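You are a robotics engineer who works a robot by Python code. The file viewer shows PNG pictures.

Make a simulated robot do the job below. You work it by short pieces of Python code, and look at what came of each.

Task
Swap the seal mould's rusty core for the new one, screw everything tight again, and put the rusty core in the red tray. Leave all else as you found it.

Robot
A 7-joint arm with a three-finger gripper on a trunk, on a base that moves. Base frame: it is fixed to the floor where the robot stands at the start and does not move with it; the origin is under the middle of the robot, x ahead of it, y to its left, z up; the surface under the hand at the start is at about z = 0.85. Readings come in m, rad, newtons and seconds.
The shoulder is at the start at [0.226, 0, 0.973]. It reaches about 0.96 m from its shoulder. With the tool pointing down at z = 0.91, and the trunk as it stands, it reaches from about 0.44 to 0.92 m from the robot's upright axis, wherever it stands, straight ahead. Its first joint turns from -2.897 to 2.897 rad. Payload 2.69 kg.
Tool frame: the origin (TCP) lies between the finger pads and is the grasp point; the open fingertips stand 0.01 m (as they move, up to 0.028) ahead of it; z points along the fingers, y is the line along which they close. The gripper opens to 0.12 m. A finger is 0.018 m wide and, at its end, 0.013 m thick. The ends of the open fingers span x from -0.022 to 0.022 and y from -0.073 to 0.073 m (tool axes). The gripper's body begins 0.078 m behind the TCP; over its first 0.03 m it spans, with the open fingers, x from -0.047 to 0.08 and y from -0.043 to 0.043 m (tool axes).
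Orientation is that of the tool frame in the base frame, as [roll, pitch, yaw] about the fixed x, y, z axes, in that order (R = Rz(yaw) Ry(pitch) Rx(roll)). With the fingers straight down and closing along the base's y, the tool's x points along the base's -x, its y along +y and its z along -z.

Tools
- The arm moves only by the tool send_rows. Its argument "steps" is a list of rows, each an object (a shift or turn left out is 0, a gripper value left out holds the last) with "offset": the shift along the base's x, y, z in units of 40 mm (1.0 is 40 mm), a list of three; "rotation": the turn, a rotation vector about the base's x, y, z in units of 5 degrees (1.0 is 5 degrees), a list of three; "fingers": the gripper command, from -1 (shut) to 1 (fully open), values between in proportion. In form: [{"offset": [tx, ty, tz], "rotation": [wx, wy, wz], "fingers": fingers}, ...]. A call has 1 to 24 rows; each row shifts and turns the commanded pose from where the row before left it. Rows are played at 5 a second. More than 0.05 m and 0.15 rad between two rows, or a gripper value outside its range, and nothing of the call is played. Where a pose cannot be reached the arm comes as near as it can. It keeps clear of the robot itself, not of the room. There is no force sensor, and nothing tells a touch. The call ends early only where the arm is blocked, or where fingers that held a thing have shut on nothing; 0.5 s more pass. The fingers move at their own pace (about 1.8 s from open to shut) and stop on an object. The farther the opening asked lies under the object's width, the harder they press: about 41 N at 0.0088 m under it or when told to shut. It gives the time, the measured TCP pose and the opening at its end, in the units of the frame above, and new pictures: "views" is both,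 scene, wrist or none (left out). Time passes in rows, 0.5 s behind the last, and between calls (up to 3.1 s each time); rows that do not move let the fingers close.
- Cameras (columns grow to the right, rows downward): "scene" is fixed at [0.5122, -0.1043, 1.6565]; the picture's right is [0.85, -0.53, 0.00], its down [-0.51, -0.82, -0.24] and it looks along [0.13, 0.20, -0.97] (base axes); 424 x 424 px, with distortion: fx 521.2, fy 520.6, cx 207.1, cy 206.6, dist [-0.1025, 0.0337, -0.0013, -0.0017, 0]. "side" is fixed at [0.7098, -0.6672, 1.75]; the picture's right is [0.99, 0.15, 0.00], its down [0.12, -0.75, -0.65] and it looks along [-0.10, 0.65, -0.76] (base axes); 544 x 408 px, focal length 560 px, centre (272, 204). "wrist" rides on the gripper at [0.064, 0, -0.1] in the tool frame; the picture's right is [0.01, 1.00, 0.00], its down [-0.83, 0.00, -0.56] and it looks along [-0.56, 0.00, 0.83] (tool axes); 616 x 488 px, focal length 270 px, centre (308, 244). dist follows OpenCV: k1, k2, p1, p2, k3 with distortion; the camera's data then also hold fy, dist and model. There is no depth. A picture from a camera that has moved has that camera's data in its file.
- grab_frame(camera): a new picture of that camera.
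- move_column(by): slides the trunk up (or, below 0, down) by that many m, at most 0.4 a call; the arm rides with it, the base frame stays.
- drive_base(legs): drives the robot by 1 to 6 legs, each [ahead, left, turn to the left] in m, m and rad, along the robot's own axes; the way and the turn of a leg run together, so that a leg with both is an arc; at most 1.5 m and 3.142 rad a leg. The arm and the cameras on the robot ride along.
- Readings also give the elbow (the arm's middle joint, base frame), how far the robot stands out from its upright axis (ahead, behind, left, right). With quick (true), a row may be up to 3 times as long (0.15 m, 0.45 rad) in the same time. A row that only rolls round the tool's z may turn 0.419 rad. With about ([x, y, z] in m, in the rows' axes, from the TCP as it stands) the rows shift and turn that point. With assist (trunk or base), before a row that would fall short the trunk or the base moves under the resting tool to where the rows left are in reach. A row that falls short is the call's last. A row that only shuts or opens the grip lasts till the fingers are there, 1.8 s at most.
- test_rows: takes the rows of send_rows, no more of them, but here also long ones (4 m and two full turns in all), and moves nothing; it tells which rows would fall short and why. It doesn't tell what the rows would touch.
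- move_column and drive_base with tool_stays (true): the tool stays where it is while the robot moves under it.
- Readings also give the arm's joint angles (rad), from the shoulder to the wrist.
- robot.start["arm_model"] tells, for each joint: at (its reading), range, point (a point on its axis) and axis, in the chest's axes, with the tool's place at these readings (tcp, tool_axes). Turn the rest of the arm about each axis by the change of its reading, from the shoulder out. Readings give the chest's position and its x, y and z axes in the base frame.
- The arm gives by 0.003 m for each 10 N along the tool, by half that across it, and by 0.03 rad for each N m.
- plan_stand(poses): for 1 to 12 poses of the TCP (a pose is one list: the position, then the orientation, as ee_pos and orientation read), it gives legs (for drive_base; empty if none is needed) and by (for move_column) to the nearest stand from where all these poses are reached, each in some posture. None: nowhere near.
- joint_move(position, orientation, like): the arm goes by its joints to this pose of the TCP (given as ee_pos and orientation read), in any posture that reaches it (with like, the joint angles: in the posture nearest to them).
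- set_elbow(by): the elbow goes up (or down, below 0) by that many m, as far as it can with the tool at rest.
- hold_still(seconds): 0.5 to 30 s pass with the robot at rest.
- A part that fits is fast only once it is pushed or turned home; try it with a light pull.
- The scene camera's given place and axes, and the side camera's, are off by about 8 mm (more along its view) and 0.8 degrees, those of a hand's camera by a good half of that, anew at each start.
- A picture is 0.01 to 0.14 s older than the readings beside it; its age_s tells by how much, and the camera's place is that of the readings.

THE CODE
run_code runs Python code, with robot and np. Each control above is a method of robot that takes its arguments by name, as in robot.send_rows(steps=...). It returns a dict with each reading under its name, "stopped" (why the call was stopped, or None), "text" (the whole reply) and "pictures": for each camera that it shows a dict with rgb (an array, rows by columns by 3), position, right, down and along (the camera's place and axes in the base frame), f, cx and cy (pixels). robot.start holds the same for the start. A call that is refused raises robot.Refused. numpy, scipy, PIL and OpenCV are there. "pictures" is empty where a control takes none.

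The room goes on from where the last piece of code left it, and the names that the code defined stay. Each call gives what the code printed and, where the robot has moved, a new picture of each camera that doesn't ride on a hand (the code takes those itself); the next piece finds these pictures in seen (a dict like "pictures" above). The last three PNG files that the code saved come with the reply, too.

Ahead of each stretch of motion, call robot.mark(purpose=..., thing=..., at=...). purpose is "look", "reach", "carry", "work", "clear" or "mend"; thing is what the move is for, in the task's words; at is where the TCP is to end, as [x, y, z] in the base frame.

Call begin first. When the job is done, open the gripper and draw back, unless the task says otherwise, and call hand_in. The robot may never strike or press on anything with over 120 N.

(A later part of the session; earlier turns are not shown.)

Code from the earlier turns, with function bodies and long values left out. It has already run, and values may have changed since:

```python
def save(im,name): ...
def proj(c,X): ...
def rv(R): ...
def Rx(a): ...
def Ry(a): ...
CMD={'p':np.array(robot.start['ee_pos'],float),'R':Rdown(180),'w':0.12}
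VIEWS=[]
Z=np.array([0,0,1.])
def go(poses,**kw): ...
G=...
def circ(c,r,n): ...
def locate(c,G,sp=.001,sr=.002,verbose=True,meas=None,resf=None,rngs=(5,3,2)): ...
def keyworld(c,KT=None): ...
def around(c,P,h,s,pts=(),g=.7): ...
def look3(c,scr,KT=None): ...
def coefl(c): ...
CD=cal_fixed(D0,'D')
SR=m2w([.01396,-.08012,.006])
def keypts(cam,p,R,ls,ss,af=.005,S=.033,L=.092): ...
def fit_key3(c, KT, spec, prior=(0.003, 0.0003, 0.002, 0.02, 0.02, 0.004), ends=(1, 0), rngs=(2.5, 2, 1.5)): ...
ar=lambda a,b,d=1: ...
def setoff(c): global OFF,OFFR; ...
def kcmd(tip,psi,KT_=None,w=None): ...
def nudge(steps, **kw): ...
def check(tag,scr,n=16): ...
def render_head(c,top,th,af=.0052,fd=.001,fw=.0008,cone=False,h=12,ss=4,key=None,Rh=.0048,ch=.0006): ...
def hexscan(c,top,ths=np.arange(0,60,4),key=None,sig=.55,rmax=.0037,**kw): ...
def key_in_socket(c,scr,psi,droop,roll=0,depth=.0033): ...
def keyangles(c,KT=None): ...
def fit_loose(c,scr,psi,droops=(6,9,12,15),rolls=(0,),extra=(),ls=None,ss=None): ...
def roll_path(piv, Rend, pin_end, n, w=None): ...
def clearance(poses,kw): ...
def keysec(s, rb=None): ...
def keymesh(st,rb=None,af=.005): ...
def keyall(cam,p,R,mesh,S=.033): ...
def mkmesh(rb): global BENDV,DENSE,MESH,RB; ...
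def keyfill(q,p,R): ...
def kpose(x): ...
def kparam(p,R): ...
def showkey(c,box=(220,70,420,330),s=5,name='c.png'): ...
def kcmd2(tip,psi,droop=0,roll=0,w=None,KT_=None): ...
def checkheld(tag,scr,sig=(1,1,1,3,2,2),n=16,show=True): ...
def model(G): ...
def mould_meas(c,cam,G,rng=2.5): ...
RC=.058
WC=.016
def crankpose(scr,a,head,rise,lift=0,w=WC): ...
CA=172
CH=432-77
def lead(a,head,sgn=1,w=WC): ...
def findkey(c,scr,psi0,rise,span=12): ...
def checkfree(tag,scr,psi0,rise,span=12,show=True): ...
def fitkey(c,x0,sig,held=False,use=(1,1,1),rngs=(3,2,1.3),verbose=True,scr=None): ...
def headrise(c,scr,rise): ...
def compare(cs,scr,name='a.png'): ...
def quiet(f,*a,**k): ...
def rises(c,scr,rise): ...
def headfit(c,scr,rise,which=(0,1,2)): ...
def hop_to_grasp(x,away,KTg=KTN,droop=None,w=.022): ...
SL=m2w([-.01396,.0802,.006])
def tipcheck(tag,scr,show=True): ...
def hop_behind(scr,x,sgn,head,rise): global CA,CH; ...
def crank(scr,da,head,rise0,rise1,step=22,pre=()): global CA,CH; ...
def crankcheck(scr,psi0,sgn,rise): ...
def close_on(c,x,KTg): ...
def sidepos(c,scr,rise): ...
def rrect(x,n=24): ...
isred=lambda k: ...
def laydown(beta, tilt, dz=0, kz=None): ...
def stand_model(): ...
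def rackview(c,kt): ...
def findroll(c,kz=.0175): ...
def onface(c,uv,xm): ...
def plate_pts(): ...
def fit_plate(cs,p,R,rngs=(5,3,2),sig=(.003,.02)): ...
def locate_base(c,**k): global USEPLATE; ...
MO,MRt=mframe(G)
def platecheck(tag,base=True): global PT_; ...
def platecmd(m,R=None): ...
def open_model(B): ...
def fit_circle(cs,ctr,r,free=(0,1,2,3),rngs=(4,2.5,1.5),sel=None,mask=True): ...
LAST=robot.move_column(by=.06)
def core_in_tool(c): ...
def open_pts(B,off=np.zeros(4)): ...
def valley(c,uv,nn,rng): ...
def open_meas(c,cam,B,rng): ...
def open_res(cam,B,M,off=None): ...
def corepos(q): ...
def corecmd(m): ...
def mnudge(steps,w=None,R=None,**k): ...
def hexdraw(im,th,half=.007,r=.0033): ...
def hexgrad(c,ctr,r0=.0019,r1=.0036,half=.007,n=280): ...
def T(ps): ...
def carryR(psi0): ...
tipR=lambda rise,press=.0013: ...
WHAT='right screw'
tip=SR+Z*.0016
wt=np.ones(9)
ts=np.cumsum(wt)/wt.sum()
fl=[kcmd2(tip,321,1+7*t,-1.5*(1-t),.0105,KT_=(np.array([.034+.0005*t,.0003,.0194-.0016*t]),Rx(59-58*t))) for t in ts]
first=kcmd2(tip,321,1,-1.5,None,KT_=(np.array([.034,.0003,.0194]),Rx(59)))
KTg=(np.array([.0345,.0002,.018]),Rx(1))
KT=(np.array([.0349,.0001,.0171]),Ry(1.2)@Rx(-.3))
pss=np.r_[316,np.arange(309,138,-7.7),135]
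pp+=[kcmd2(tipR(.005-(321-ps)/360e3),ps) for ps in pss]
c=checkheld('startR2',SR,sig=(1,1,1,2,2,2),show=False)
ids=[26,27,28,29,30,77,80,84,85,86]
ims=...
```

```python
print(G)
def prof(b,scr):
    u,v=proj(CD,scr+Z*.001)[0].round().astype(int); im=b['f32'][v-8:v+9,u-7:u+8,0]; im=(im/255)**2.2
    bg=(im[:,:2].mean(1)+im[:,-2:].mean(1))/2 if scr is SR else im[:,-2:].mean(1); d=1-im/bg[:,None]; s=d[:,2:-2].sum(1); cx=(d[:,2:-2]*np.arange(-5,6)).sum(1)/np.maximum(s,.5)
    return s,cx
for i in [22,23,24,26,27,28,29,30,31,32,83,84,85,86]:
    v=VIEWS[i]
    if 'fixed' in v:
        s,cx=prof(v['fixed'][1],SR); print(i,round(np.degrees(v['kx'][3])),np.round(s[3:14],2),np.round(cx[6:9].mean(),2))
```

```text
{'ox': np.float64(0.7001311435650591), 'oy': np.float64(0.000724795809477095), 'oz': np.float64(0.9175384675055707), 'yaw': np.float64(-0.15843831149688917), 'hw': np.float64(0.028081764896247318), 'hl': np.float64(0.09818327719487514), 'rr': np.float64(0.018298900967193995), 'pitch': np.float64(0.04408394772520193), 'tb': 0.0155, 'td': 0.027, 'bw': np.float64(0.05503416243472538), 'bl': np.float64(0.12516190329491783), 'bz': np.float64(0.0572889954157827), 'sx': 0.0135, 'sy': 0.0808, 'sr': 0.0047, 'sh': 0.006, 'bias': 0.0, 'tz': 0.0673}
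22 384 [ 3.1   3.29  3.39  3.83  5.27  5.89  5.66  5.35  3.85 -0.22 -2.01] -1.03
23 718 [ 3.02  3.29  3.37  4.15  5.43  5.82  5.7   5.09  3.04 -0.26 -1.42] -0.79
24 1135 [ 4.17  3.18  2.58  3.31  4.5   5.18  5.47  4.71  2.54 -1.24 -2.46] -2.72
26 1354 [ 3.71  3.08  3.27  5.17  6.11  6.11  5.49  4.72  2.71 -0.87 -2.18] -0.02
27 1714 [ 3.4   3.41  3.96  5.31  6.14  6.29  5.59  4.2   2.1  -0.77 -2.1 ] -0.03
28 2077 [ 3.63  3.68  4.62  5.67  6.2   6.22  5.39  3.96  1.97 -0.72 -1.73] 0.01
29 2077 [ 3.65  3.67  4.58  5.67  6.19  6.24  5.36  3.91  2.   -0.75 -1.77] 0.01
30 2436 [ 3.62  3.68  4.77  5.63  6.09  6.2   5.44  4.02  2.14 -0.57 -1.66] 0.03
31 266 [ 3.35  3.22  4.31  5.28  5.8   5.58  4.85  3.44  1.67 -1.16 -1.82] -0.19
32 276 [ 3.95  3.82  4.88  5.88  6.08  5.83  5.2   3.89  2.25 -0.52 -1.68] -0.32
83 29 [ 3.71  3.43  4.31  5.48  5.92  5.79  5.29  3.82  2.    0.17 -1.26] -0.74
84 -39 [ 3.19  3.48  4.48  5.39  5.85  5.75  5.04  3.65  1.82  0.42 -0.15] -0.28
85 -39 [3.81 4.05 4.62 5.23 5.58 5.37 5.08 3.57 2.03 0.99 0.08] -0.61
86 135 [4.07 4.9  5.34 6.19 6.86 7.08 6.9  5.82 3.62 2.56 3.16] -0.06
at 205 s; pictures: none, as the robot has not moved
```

```python
PSH=MRt.T@np.array([.00047,.0004,0]); model0=model
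def model(G):
    P,Tn,k=model0(G); P=P.copy(); P[(k=='top')|(k=='ring')]+=PSH; return P,Tn,k
def profl(b,scr):
    u,v=proj(CD,scr+Z*.001)[0].round().astype(int); im=b['f32'][v-8:v+9,u-7:u+8,0]; im=(im/255)**2.2
    bg=im[:,:3].mean(1); d=1-im/bg[:,None]; return d[:,3:8].sum(1)
for i in [22,23,26,27,28,29,30,31,32,83,84,85,86]:
    v=VIEWS[i]; print(i,round(np.degrees(v['kx'][3])),np.round(profl(v['fixed'][1],SR)[3:13],2))
for i in (83,84,85,86):
    v=VIEWS[i]; locate(v,G); print(sidepos(v,SR,.0045))
c=VIEWS[86]; x=fitkey(c,kparam(*keyworld(c,KT)),(1,1,1,2,2,2),held=True,scr=SR); headfit(c,SR,.0045)
```

```text
22 384 [2.3  2.46 2.48 2.64 3.38 3.75 3.67 3.69 3.02 1.08]
23 718 [2.41 2.62 2.54 2.75 3.32 3.6  3.68 3.55 2.56 1.08]
26 1354 [2.31 2.02 2.26 3.02 3.51 3.64 3.49 3.27 2.26 0.38]
27 1714 [2.26 2.12 2.45 3.02 3.54 3.74 3.54 2.92 1.94 0.45]
28 2077 [1.83 1.96 2.71 3.19 3.54 3.69 3.45 2.98 1.95 0.47]
29 2077 [1.82 2.   2.72 3.2  3.54 3.7  3.45 2.95 1.95 0.51]
30 2436 [1.87 2.02 2.75 3.18 3.46 3.66 3.45 2.98 1.98 0.53]
31 266 [1.94 2.   2.88 3.37 3.57 3.51 3.24 2.7  1.77 0.37]
32 276 [1.84 1.86 2.54 3.   3.23 3.34 3.02 2.43 1.75 0.47]
83 29 [2.13 1.82 2.52 3.31 3.63 3.68 3.49 2.7  1.47 0.28]
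84 -39 [1.45 1.59 2.35 3.06 3.38 3.48 3.25 2.47 1.28 0.33]
85 -39 [2.43 2.44 2.72 3.24 3.4  3.35 3.26 2.44 1.44 0.91]
86 135 [1.94 1.9  2.44 3.07 3.58 3.77 3.62 3.1  2.   0.98]
inR_2 n 109 rms 0.32 dp [-0.67  0.28 -0.45] dr [0.14 0.02 0.06] tool-cmd [-0.62  1.68  3.31] [-0.1  -0.6   0.07]
(np.float64(-0.36), np.float64(-0.3))
startR n 133 rms 0.23 dp [0.33 1.82 0.78] dr [ 0.02 -0.02 -0.07] tool-cmd [-0.4   1.75  3.59] [-0.26 -0.27 -0.16]
(np.float64(0.12), np.float64(0.48))
regripR n 235 rms 0.19 dp [-1.1   0.25  0.03] dr [ 0.01 -0.22  0.01] tool-cmd [0.02 2.6  2.16] [-0.16 -0.26 -0.16]
(np.float64(0.02), np.float64(-0.04))
startR2 n 136 rms 0.33 dp [-0.5  -0.19  0.22] dr [-0.13  0.03  0.07] tool-cmd [-0.21  2.37  3.87] [ 0.18  0.3  -0.24]
(np.float64(0.14), np.float64(0.02))
KEY tip [-0.    1.26  1.37] psi,droop,roll [134.8  -0.   -1.1] sd [0.19 0.31 0.67] [0.07 0.56 0.51] [(27, 0.27), (8, 0.16), (42, 0.23)] ends [ True False]
  in tool [35.23 -0.22 17.34] [-1.47  0.83 -0.05]
head [0.33 0.2  3.29] sd [0.11 0.1  0.56] [11, 15, 5]
at 205 s; pictures: none, as the robot has not moved
```

```python
print(RC,WC)
for i in (22,23,24,25,26,27,29,38,39,40,41,42):
    v=VIEWS[i]; s=SR if i<33 else SL; d=v['cmd']['p']-s; ps=np.degrees(v['kx'][3]); t0=(ps-(98 if i<33 else 287.7))/360
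    h,t=quiet(headfit,v,s,min(t0,4.85)/1e3); h2,t2=quiet(headrise,v,s,min(t0,4.85)/1e3)
    print(i,'psi',round(ps),'turns %.2f'%t0,'a',round(np.degrees(np.arctan2(d[1],d[0]))%360),'head',round(np.degrees(np.arctan2(v['R'][1,0],v['R'][0,0]))%360),t.strip(),t2.splitlines()[0])
robot.mark(purpose='work',thing=WHAT,at=[float(v) for v in CMD['p']])
p,R,_=kcmd2(SR+Z*.0008,135,3)
go([(p,R,None),(p,R,WC)])
c,x=checkfree('relR2',SR,135,.0043,show=False); look3(c,SR+Z*.0043); headfit(c,SR,.0043); print(sidepos(c,SR,.0043))
```

```text
0.058 0.016
22 psi 384 turns 0.80 a 173 head 355 head [0.12 0.1  1.62] sd [0.04 0.04 0.4 ] [24, 0, 5] head rise mm 0.59 n 24 rms 0.15
23 psi 718 turns 1.72 a 153 head 290 head [-0.05 -0.02  2.11] sd [0.09 0.1  0.48] [19, 0, 7] head rise mm 2.02 n 19 rms 0.16
24 psi 1135 turns 2.88 a 216 head 290 head [-0.09 -0.14  2.68] sd [0.16 0.64 1.1 ] [11, 0, 12] head rise mm 2.41 n 11 rms 0.11
25 psi 1135 turns 2.88 a 216 head 290 head [-0.11 -0.22  2.86] sd [0.16 0.64 1.11] [11, 0, 11] head rise mm 2.47 n 11 rms 0.1
26 psi 1354 turns 3.49 a 69 head 285 head [0.27 0.06 3.93] sd [0.08 0.04 0.33] [23, 13, 9] head rise mm 2.9 n 23 rms 0.25
27 psi 1714 turns 4.49 a 69 head 285 head [0.26 0.02 5.14] sd [0.08 0.04 0.34] [23, 13, 6] head rise mm 4.23 n 23 rms 0.24
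29 psi 2077 turns 5.50 a 69 head 285 head [0.1  0.23 5.54] sd [0.08 0.05 0.29] [23, 18, 5] head rise mm 5.0 n 21 rms 0.33
38 psi 618 turns 0.92 a 48 head 285 head [0.01 0.05 0.72] sd [0.08 0.05 0.21] [20, 15, 9] head rise mm 0.72 n 20 rms 0.12
39 psi 1024 turns 2.05 a 89 head 260 head [-0.12  0.19  2.  ] sd [0.06 0.08 0.34] [9, 16, 9] head rise mm 2.66 n 11 rms 0.18
40 psi 1426 turns 3.16 a 151 head 225 head [-0.08  0.13  2.55] sd [0.21 0.12 0.47] [10, 18, 1] head rise mm 2.55 n 10 rms 0.2
41 psi 1706 turns 3.94 a 58 head 200 head [-0.02  0.04  4.04] sd [0.07 0.06 0.31] [22, 16, 4] head rise mm 4.07 n 22 rms 0.28
42 psi 1965 turns 4.66 a 320 head 178 head [0.11 0.26 3.53] sd [0.13 0.22 0.91] [20, 15, 0] head rise mm 4.92 n 20 rms 0.31
t 205.3 pos [0.7277, -0.1075, 0.9738] dp mm [-0.   1.1  2.5] dR deg [-0.03  0.32 -0.3 ] w 0.0158 q [-0.614, 1.791, 1.328, 1.609, 1.316, 1.829, 2.878] chest [0.1261, 0.0006, 1.0322]
view 87 relR2 cam in tool [ 0.0643 -0.0004 -0.0998]
relR2 n 134 rms 0.35 dp [0.23 0.18 0.38] dr [-0.03  0.05  0.06] tool-cmd [-0.02  1.85  3.08] [-0.08  0.39 -0.22]
KEY tip [-0.56  0.46  0.67] psi,droop,roll [139.5   6.8  -1.8] sd [0.21 0.23 0.7 ] [0.05 0.56 0.38] [(97, 0.22), (24, 0.44), (30, 0.16)] ends [ True False]
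  in tool [33.29 -0.98 18.61] [-2.31  4.72 -4.77]
head [-0.15  0.24  5.69] sd [0.26 0.11 1.54] [7, 3, 0]
(np.float64(0.14), np.float64(0.05))
at 205 s; pictures: scene, side, b.png, a.png
```

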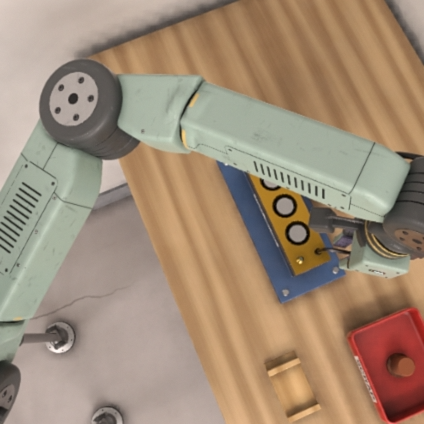

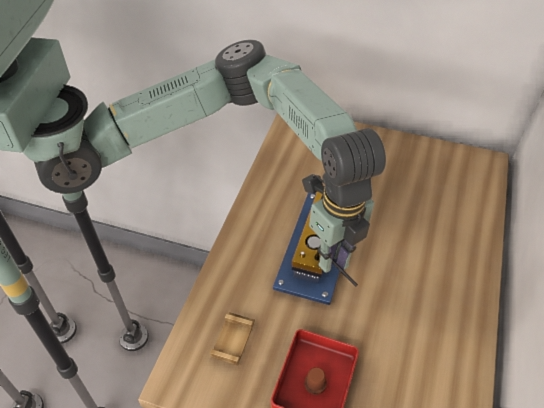

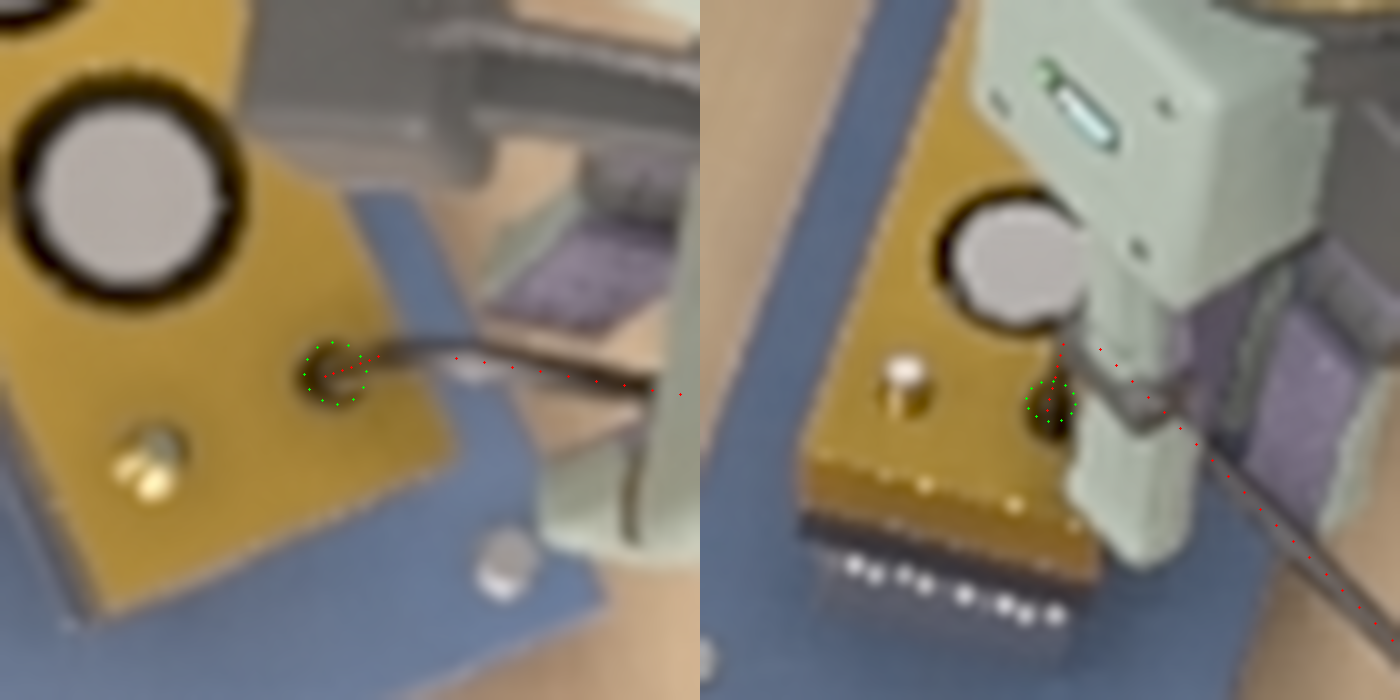

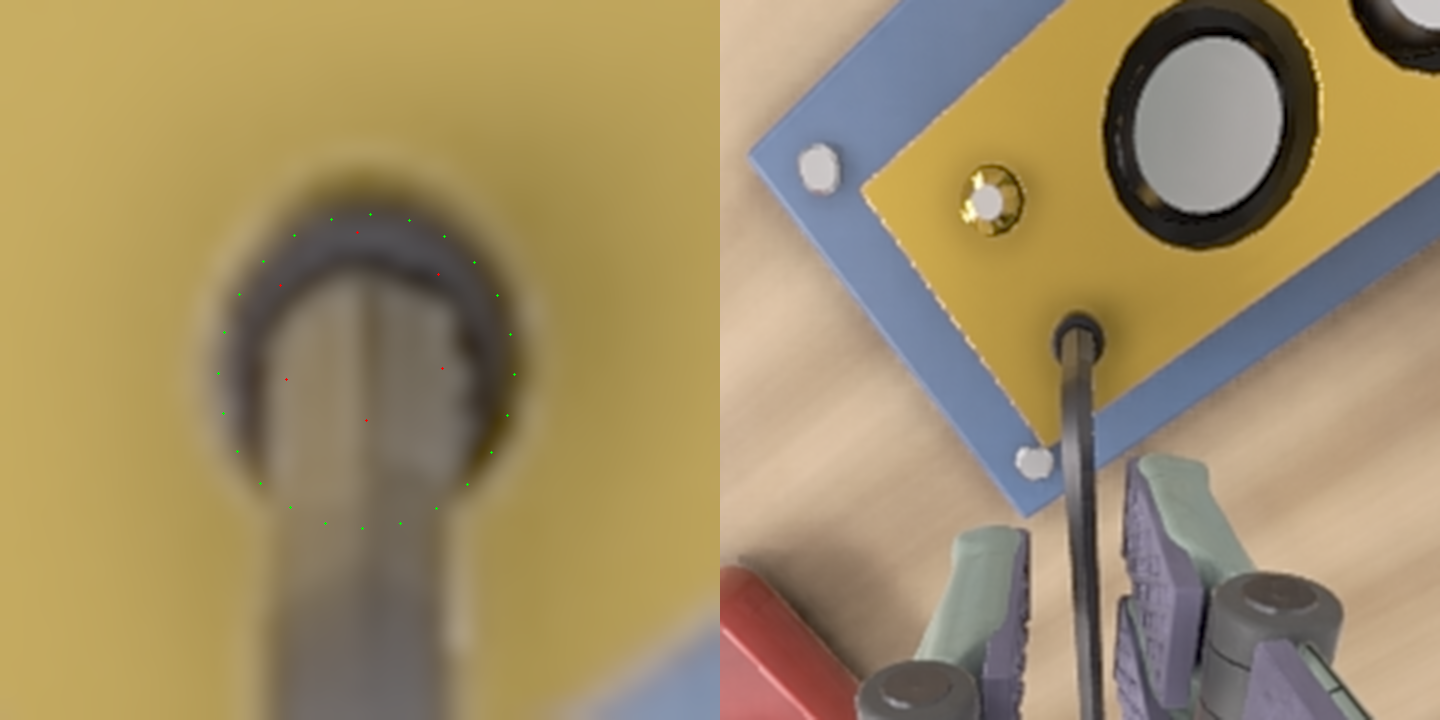

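```python
OFF=np.array([0,.0018,.002])
pre=hop_behind(SR,x,-1,150,.0042); print(CA,CH,lead(CA,CH,-1))
crank(SR,-560,255,.0042,.0027,22,pre)
c,x,h=crankcheck(SR,389,-1,.0027); headrise(c,SR,.0027); print(CA,CH,lead(CA,CH,-1)); look3(c,SR+Z*.0027)
```

```text
clear [2.8 9.5 8.  8.4 7.5 4.2 4.6]
-7.489349623292043 150 149.6232490534504
turns -2.21 lead diff 2.6 KEY tip [0.36 0.06 0.22] psi,droop,roll [-406.2    8.9   -4.7] sd [0.18 0.21 0.36] [0.2  0.31 0.73] [(59, 0.19), (66, 0.16)] ends [False  True] head [-0.3  -0.28  3.67] sd [0.22 0.13 0.56] [20, 2, 8]
head rise mm 2.83 n 20 rms 0.14
head rise mm 2.71 n 15 rms 0.12
-567.489349623292 255 -408.8333813371331
at 213 s; pictures: scene, side, b.png, a.png
```

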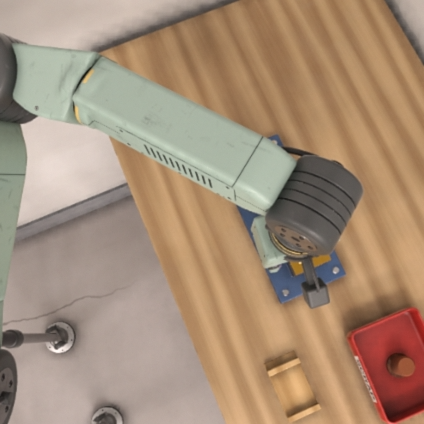

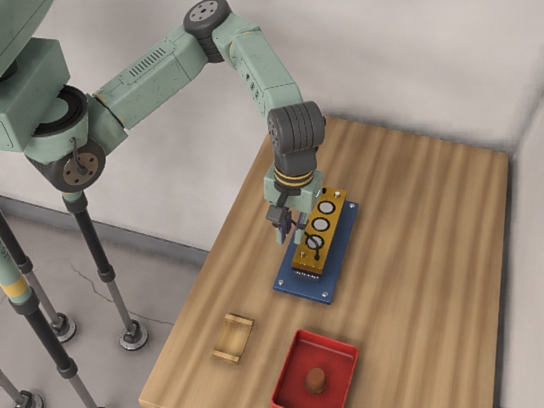

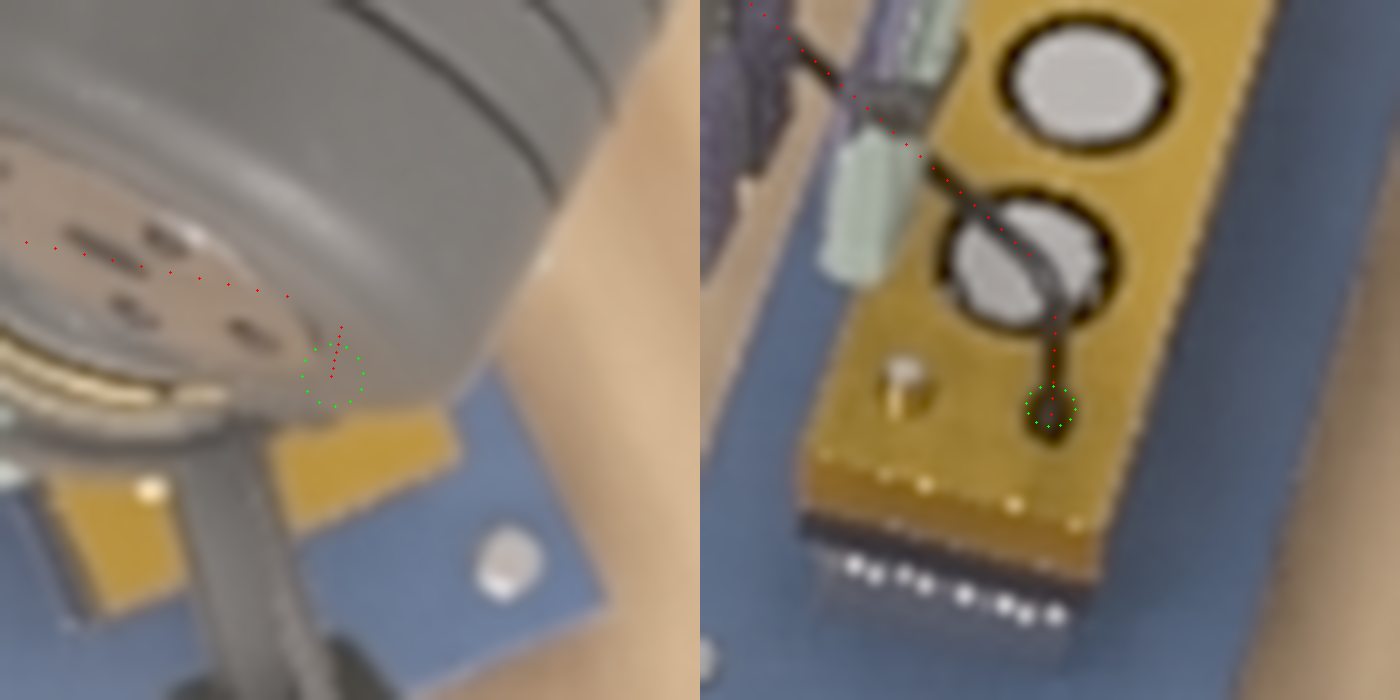

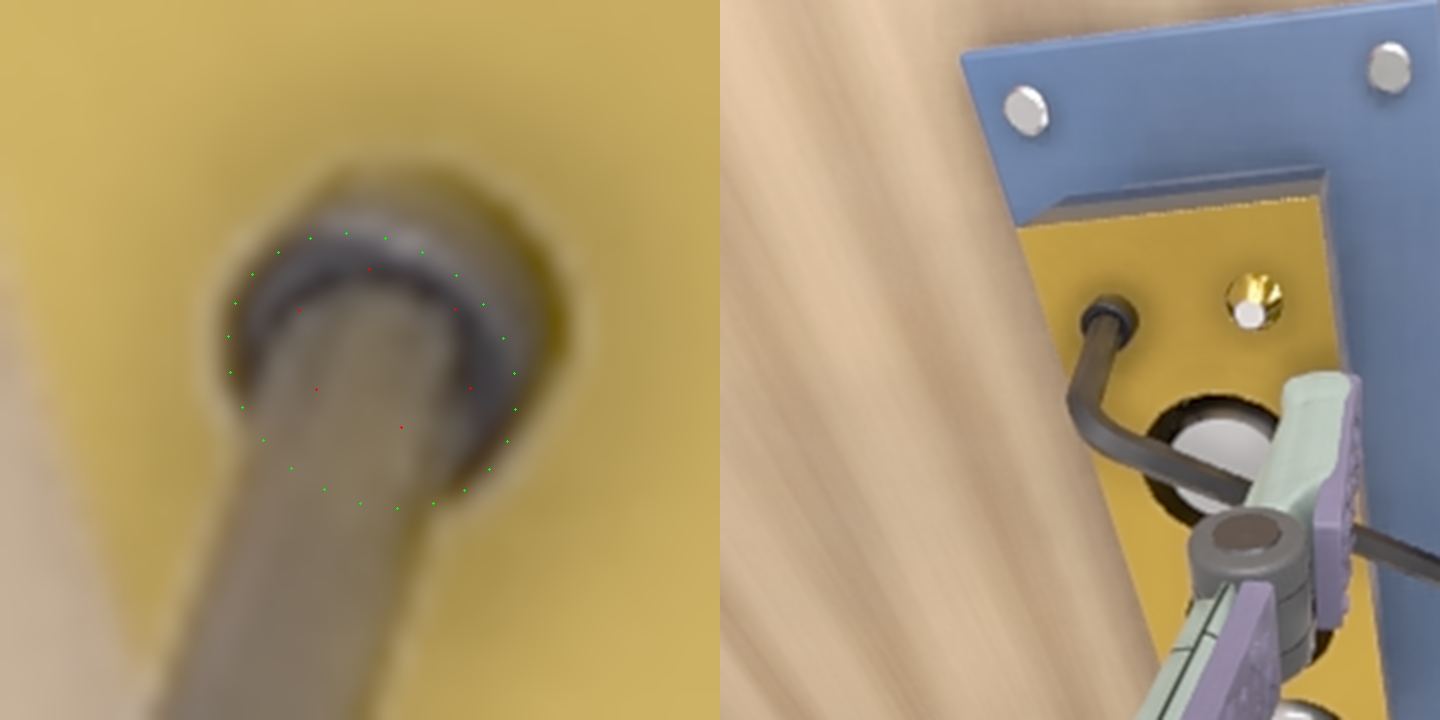

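```python
for i in (21,22,23,24,25,26,27,29,30,37,38,39,40,41,42):
    v=VIEWS[i]; s=SR if i<33 else SL; ps=np.degrees(v['kx'][3]); t0=min((ps-(98 if i<33 else 287.7))/360,5)
    print(i,'turns %.2f'%t0,'depth %.2f'%(t0-(v['kx'][2]-s[2])*1e3),np.round(np.degrees(v['kx'][4:]),1))
showkey(c,(100,0,520,380),3)
```

```text
21 turns 0.49 depth 2.71 [8.4 2.9]
22 turns 0.80 depth 3.08 [6.2 1.8]
23 turns 1.72 depth 3.39 [7.1 5.6]
24 turns 2.88 depth 1.75 [10.5  2.7]
25 turns 2.88 depth 1.13 [10.7  2.7]
26 turns 3.49 depth 3.13 [6.9 4.9]
27 turns 4.49 depth 2.67 [7.1 5. ]
29 turns 5.00 depth 3.05 [8.9 1.1]
30 turns 5.00 depth 3.02 [11.   1.8]
37 turns 0.08 depth 3.03 [ 8.3 -0.7]
38 turns 0.92 depth 2.77 [9.6 4.9]
39 turns 2.05 depth 1.39 [7.6 3.1]
40 turns 3.16 depth 3.23 [7.9 5.7]
41 turns 3.94 depth 1.64 [9.9 6.3]
42 turns 4.66 depth 2.89 [8.5 6.6]
at 213 s; pictures: c.png
```

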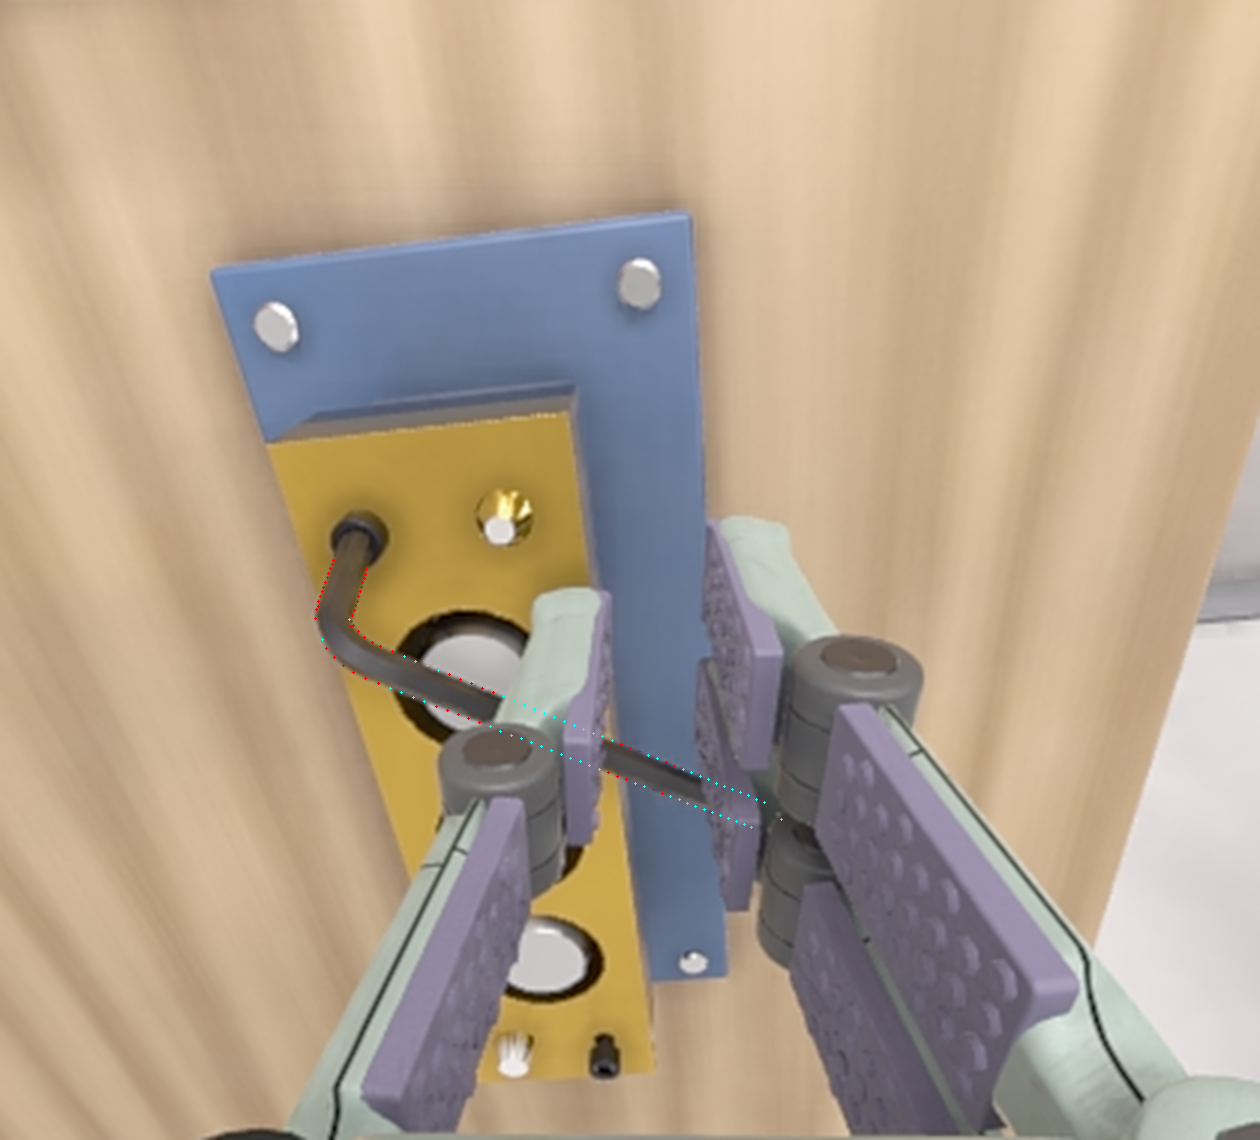

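```python
def ca_for(psi,head,sgn=-1):
    a=np.arange(psi-180-60,psi-180+60,.5); return a[np.argmin([abs(lead(v,head,sgn)+2.5-psi) for v in a])]
a=ca_for(-1340,445); print(a)
crank(SR,a-CA,445,.0027,.0001,22)
c,x,h=crankcheck(SR,389,-1,.0002); headrise(c,SR,.0002); look3(c,SR); print(LAST['joint angles'])
```

```text
-1498.0
turns -4.80 lead diff 3.0 KEY tip [-0.39 -0.21 -3.11] psi,droop,roll [-1339.4     7.9    -6.1] sd [0.19 0.09 0.22] [0.09 0.21 0.41] [(70, 0.17), (34, 0.31), (60, 0.25)] ends [ True  True] head [0.33 0.23 0.86] sd [0.07 0.04 0.36] [22, 12, 0]
head rise mm -0.94 n 22 rms 0.18
head rise mm 0.2 n 0 rms 0.0
[-0.606, 1.944, 1.499, 1.62, 1.194, 1.621, -2.519]
at 223 s; pictures: scene, side, b.png, a.png
```

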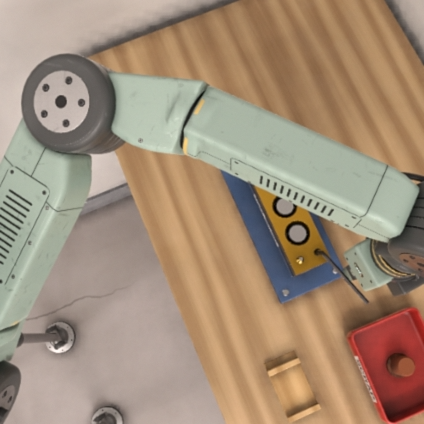

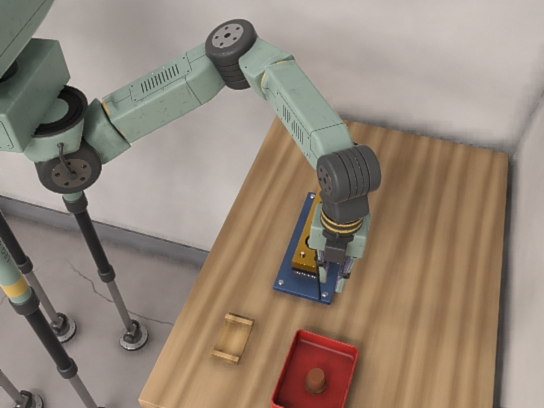

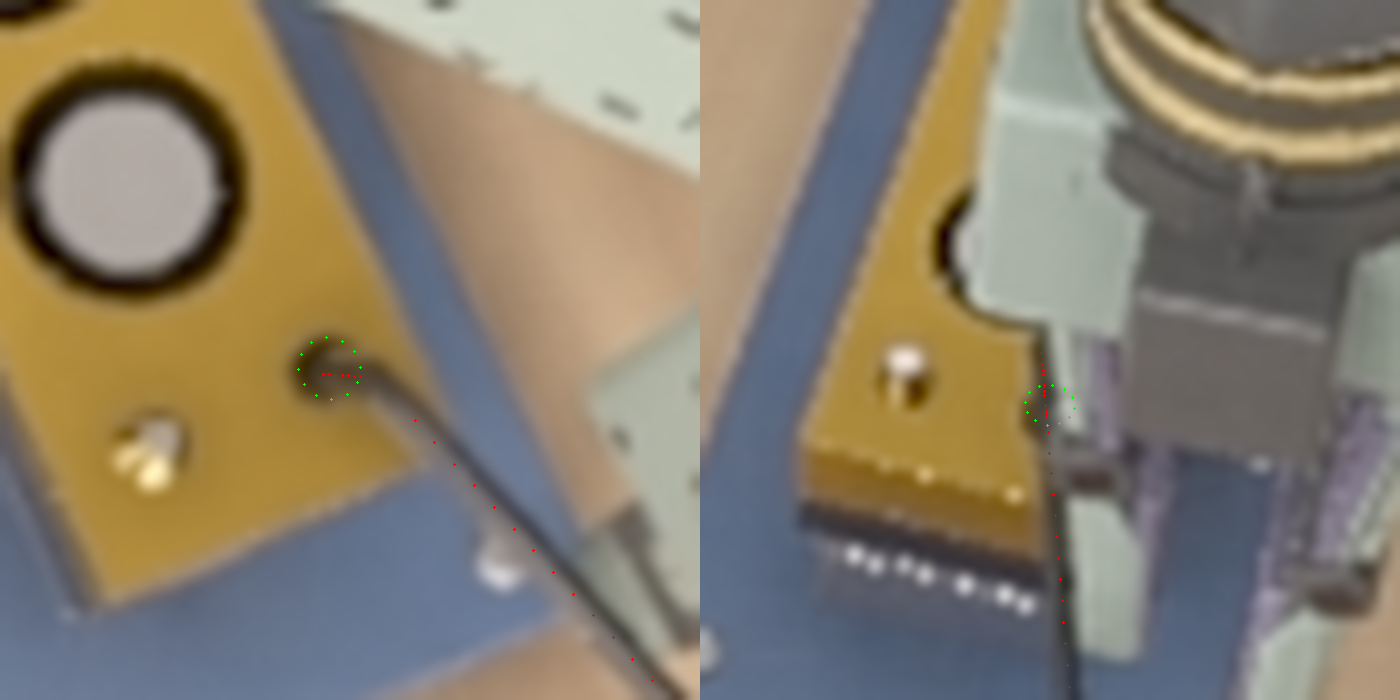

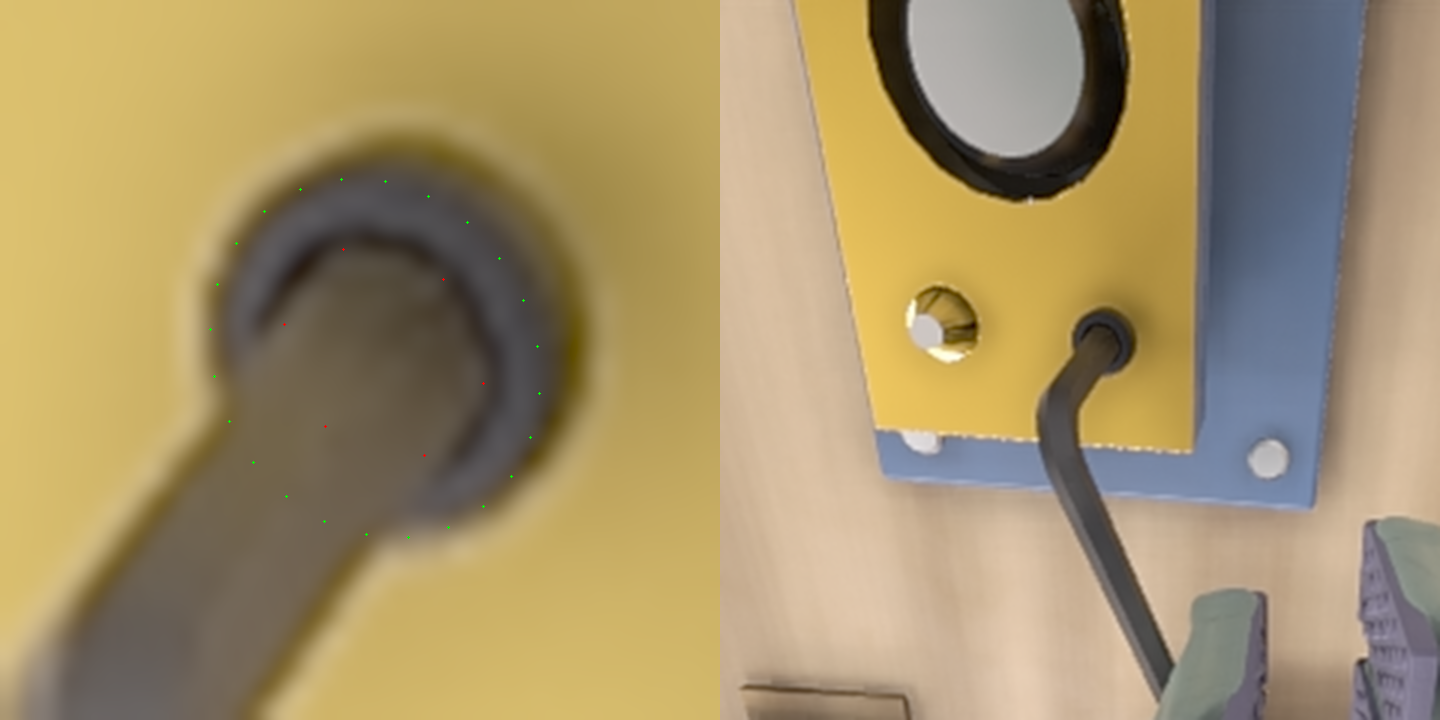

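```python
xx=x.copy(); xx[3]=np.radians(460.6+3); xx[5]=np.radians(-4)
pp=hop_to_grasp(xx,np.array([.004,.0007,0]),droop=7.5); go(pp)
c,x=checkfree('pregripR2',SR,463,.0002,12,False); look3(c,SR); print(LAST['joint angles'])
```

```text
clear [-2.9  3.2  4.   5.2  6.5 11.   9.8  7.8  7.8]
t 225.3 pos [0.7071, -0.1222, 0.9634] dp mm [-0.4  1.2  1.8] dR deg [-0.25  0.08 -0.45] w 0.0221 q [-0.595, 2.046, 1.562, 1.686, 1.164, 1.641, -2.882] chest [0.127, 0.0004, 1.0318]
view 90 pregripR2 cam in tool [ 0.0634  0.0016 -0.0994]
pregripR2 n 97 rms 0.31 dp [0.13 0.2  0.04] dr [ 0.02  0.   -0.01] tool-cmd [0.96 1.86 1.85] [-0.16  0.09 -0.44]
KEY tip [ 1.34 -0.06 -1.62] psi,droop,roll [456.5   9.1  -5.1] sd [0.   0.2  0.73] [0.09 0.64 0.16] [(69, 0.29), (28, 0.22), (46, 0.29)] ends [ True False]
  in tool [34.85 -0.39 13.63] [-4.1   1.59  6.58]
[-0.595, 2.046, 1.562, 1.686, 1.164, 1.641, -2.882]
at 225 s; pictures: scene, side, b.png, a.png
```

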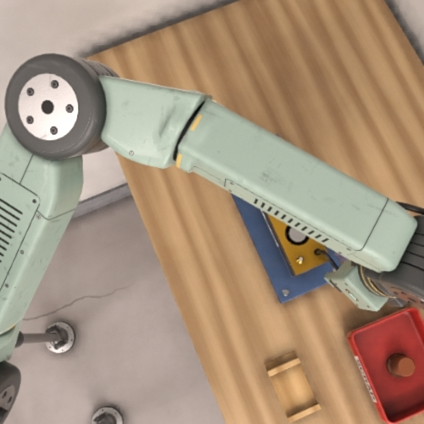

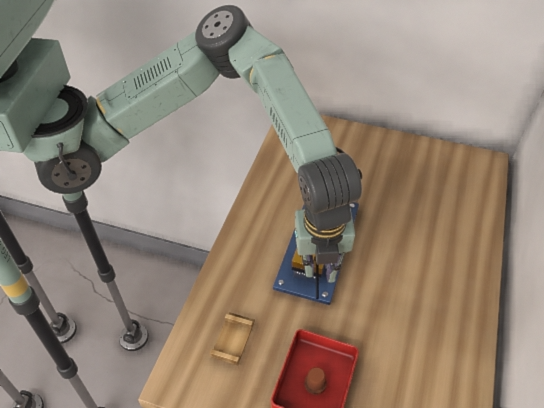

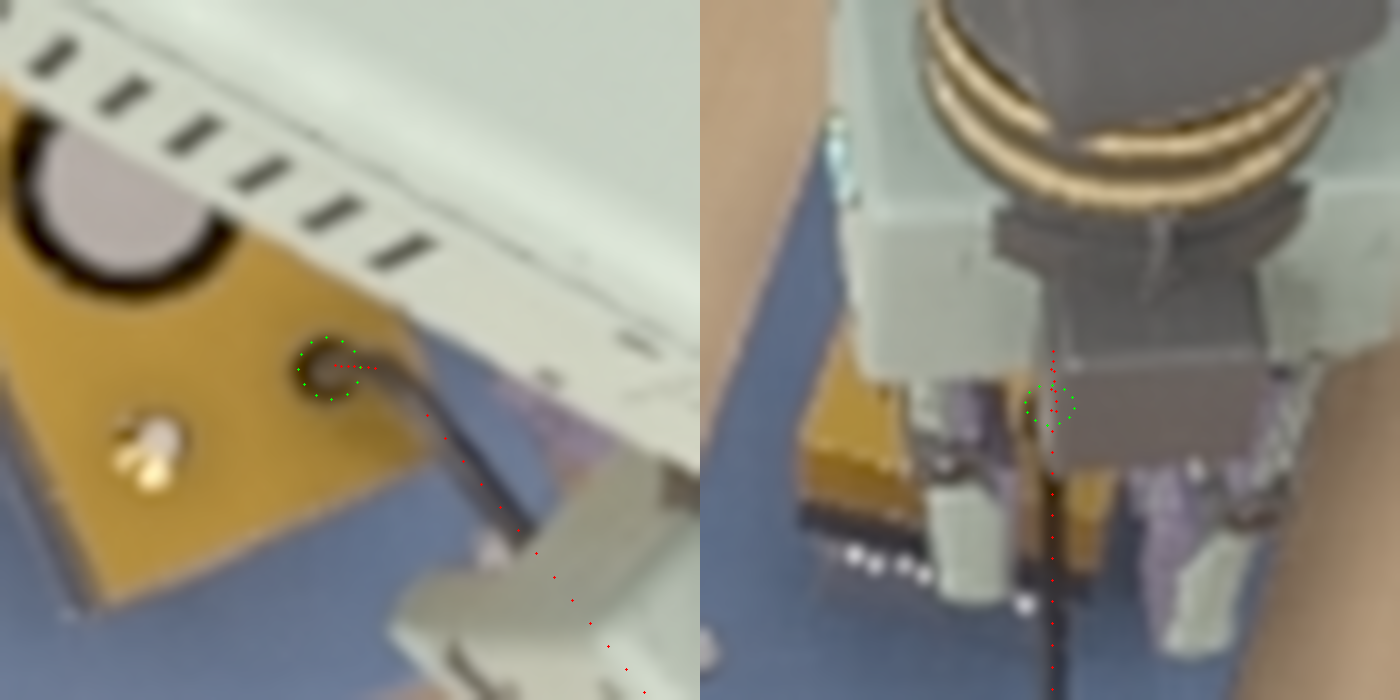

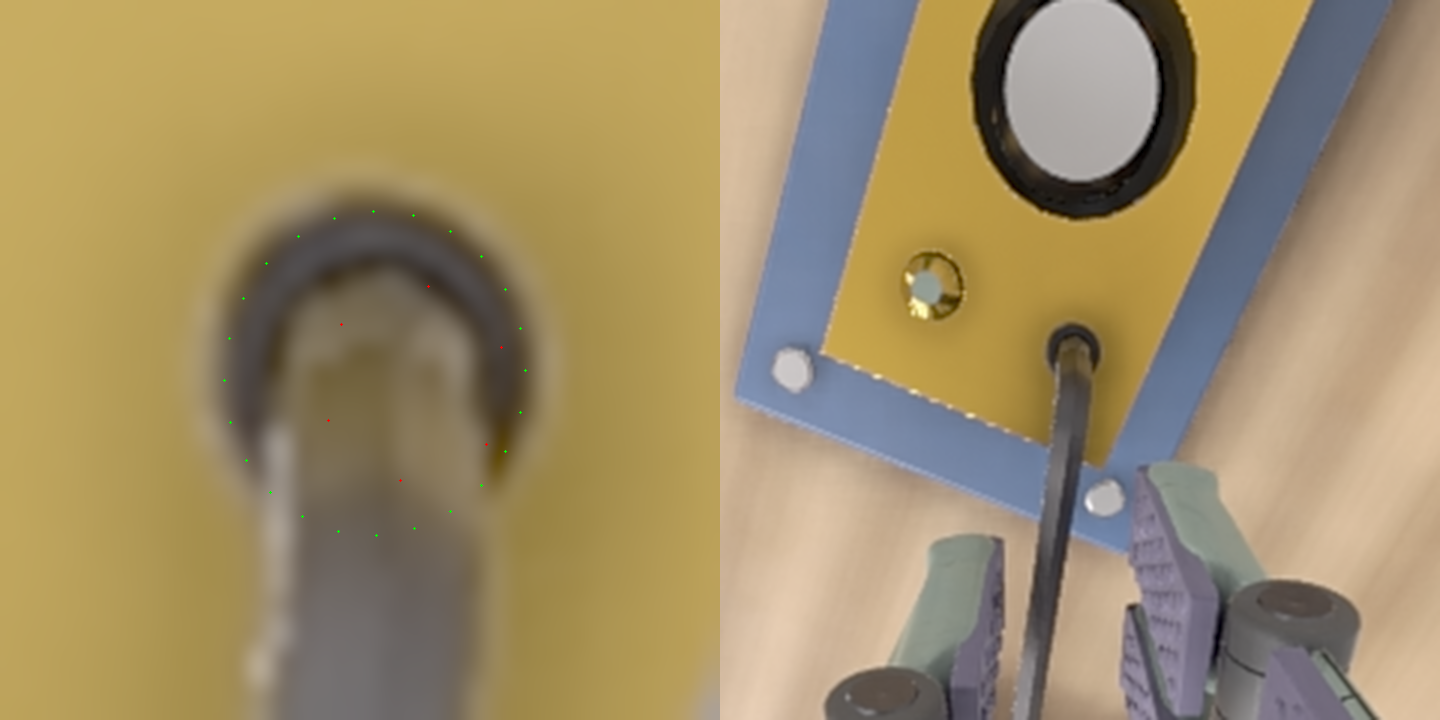

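```python
x=np.r_[SR+[.0001,.0003,-.0026],np.radians([456.5,8.3,-2.8])]
close_on(c,x,KTg); KT=KTg
c=checkheld('gripR3',SR,sig=(.7,.7,1,2,2,2),show=False); print(c['KT'])
pp=[kcmd2(SR-Z*.0032,456.5,5,-1),kcmd2(SR-Z*.004,455,2,0),kcmd2(tipR(.0002),452),kcmd2(tipR(.0002),446),kcmd2(tipR(.0002),439),kcmd2(tipR(.0001),434)]
print((kcmd2(x[:3],456.5,8.3,-2.8)[0]-CMD['p'])*1e3)
k=c['KT']
if np.linalg.norm(k[0]-KTg[0])<.0025:
    KT=((k[0]+KTg[0])/2,Rx(0))
    pp=[kcmd2(SR-Z*.0032,456.5,5,-1),kcmd2(SR-Z*.004,455,2,0),kcmd2(tipR(.0002),452),kcmd2(tipR(.0002),446),kcmd2(tipR(.0002),439),kcmd2(tipR(.0001),434)]
    robot.mark(purpose='work',thing=WHAT,at=[float(v) for v in kcmd2(tipR(0),385)[0]])
    go(pp); c=checkheld('tightR1',SR,sig=(.7,.7,1,4,2,2),show=False); look3(c,SR)
```

```text
t 227.0 pos [0.7033, -0.1224, 0.9652] dp mm [1.2 1.3 0.7] dR deg [-0.27 -0.1  -0.2 ] w 0.0047 q [-0.611, 2.019, 1.515, 1.74, 1.227, 1.658, -2.81] chest [0.1263, 0.0005, 1.0321]
view 91 gripR3 cam in tool [ 0.0635  0.0011 -0.0998]
gripR3 n 100 rms 0.27 dp [-0.93  0.12 -0.07] dr [ 0.01  0.03 -0.09] tool-cmd [1.2  1.71 0.88] [-0.25 -0.   -0.24]
by grip: tip [ 0.52 -0.05 -3.76] [96.3  8.  -2.8]
KEY tip [ 1.26 -0.45 -3.41] psi,droop,roll [96.6  8.1 -4.6] sd [0.31 0.59 0.93] [0.11 0.98 0.52] [(31, 0.34), (32, 0.24)] ends [ True False]
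  in tool [34.04 -0.09 17.63] [-0.75  0.05 -0.35]
(array([ 0.034 , -0.0001,  0.0176]), array([[ 1.    ,  0.0061,  0.001 ],
       [-0.0061,  0.9999,  0.0131],
       [-0.0009, -0.0131,  0.9999]]))
[ 0.9592  0.064  -0.147 ]
t 228.9 pos [0.6909, -0.1155, 0.9697] dp mm [-0.9 -0.2  2.2] dR deg [-0.27  0.11 -0.38] w 0.0047 q [-0.709, 1.922, 1.403, 1.773, 1.187, 1.651, -2.393] chest [0.1262, 0.0004, 1.0321]
view 92 tightR1 cam in tool [ 0.0652 -0.0002 -0.0992]
tightR1 n 106 rms 0.33 dp [0.25 0.69 0.81] dr [-0.02 -0.01  0.  ] tool-cmd [0.01 1.45 2.85] [-0.22  0.11 -0.42]
by grip: tip [ 0.16 -0.62 -4.14] [73.6 -0.2  0. ]
KEY tip [ 0.59 -0.35 -4.21] psi,droop,roll [73.5 -1.2 -0.8] sd [0.29 0.35 0.82] [0.06 0.66 0.57] [(31, 0.32), (30, 0.14), (18, 0.3)] ends [ True False]
  in tool [35.18 -0.07 17.89] [-0.8  -0.93  0.08]
at 229 s; pictures: scene, side, b.png, a.png
```

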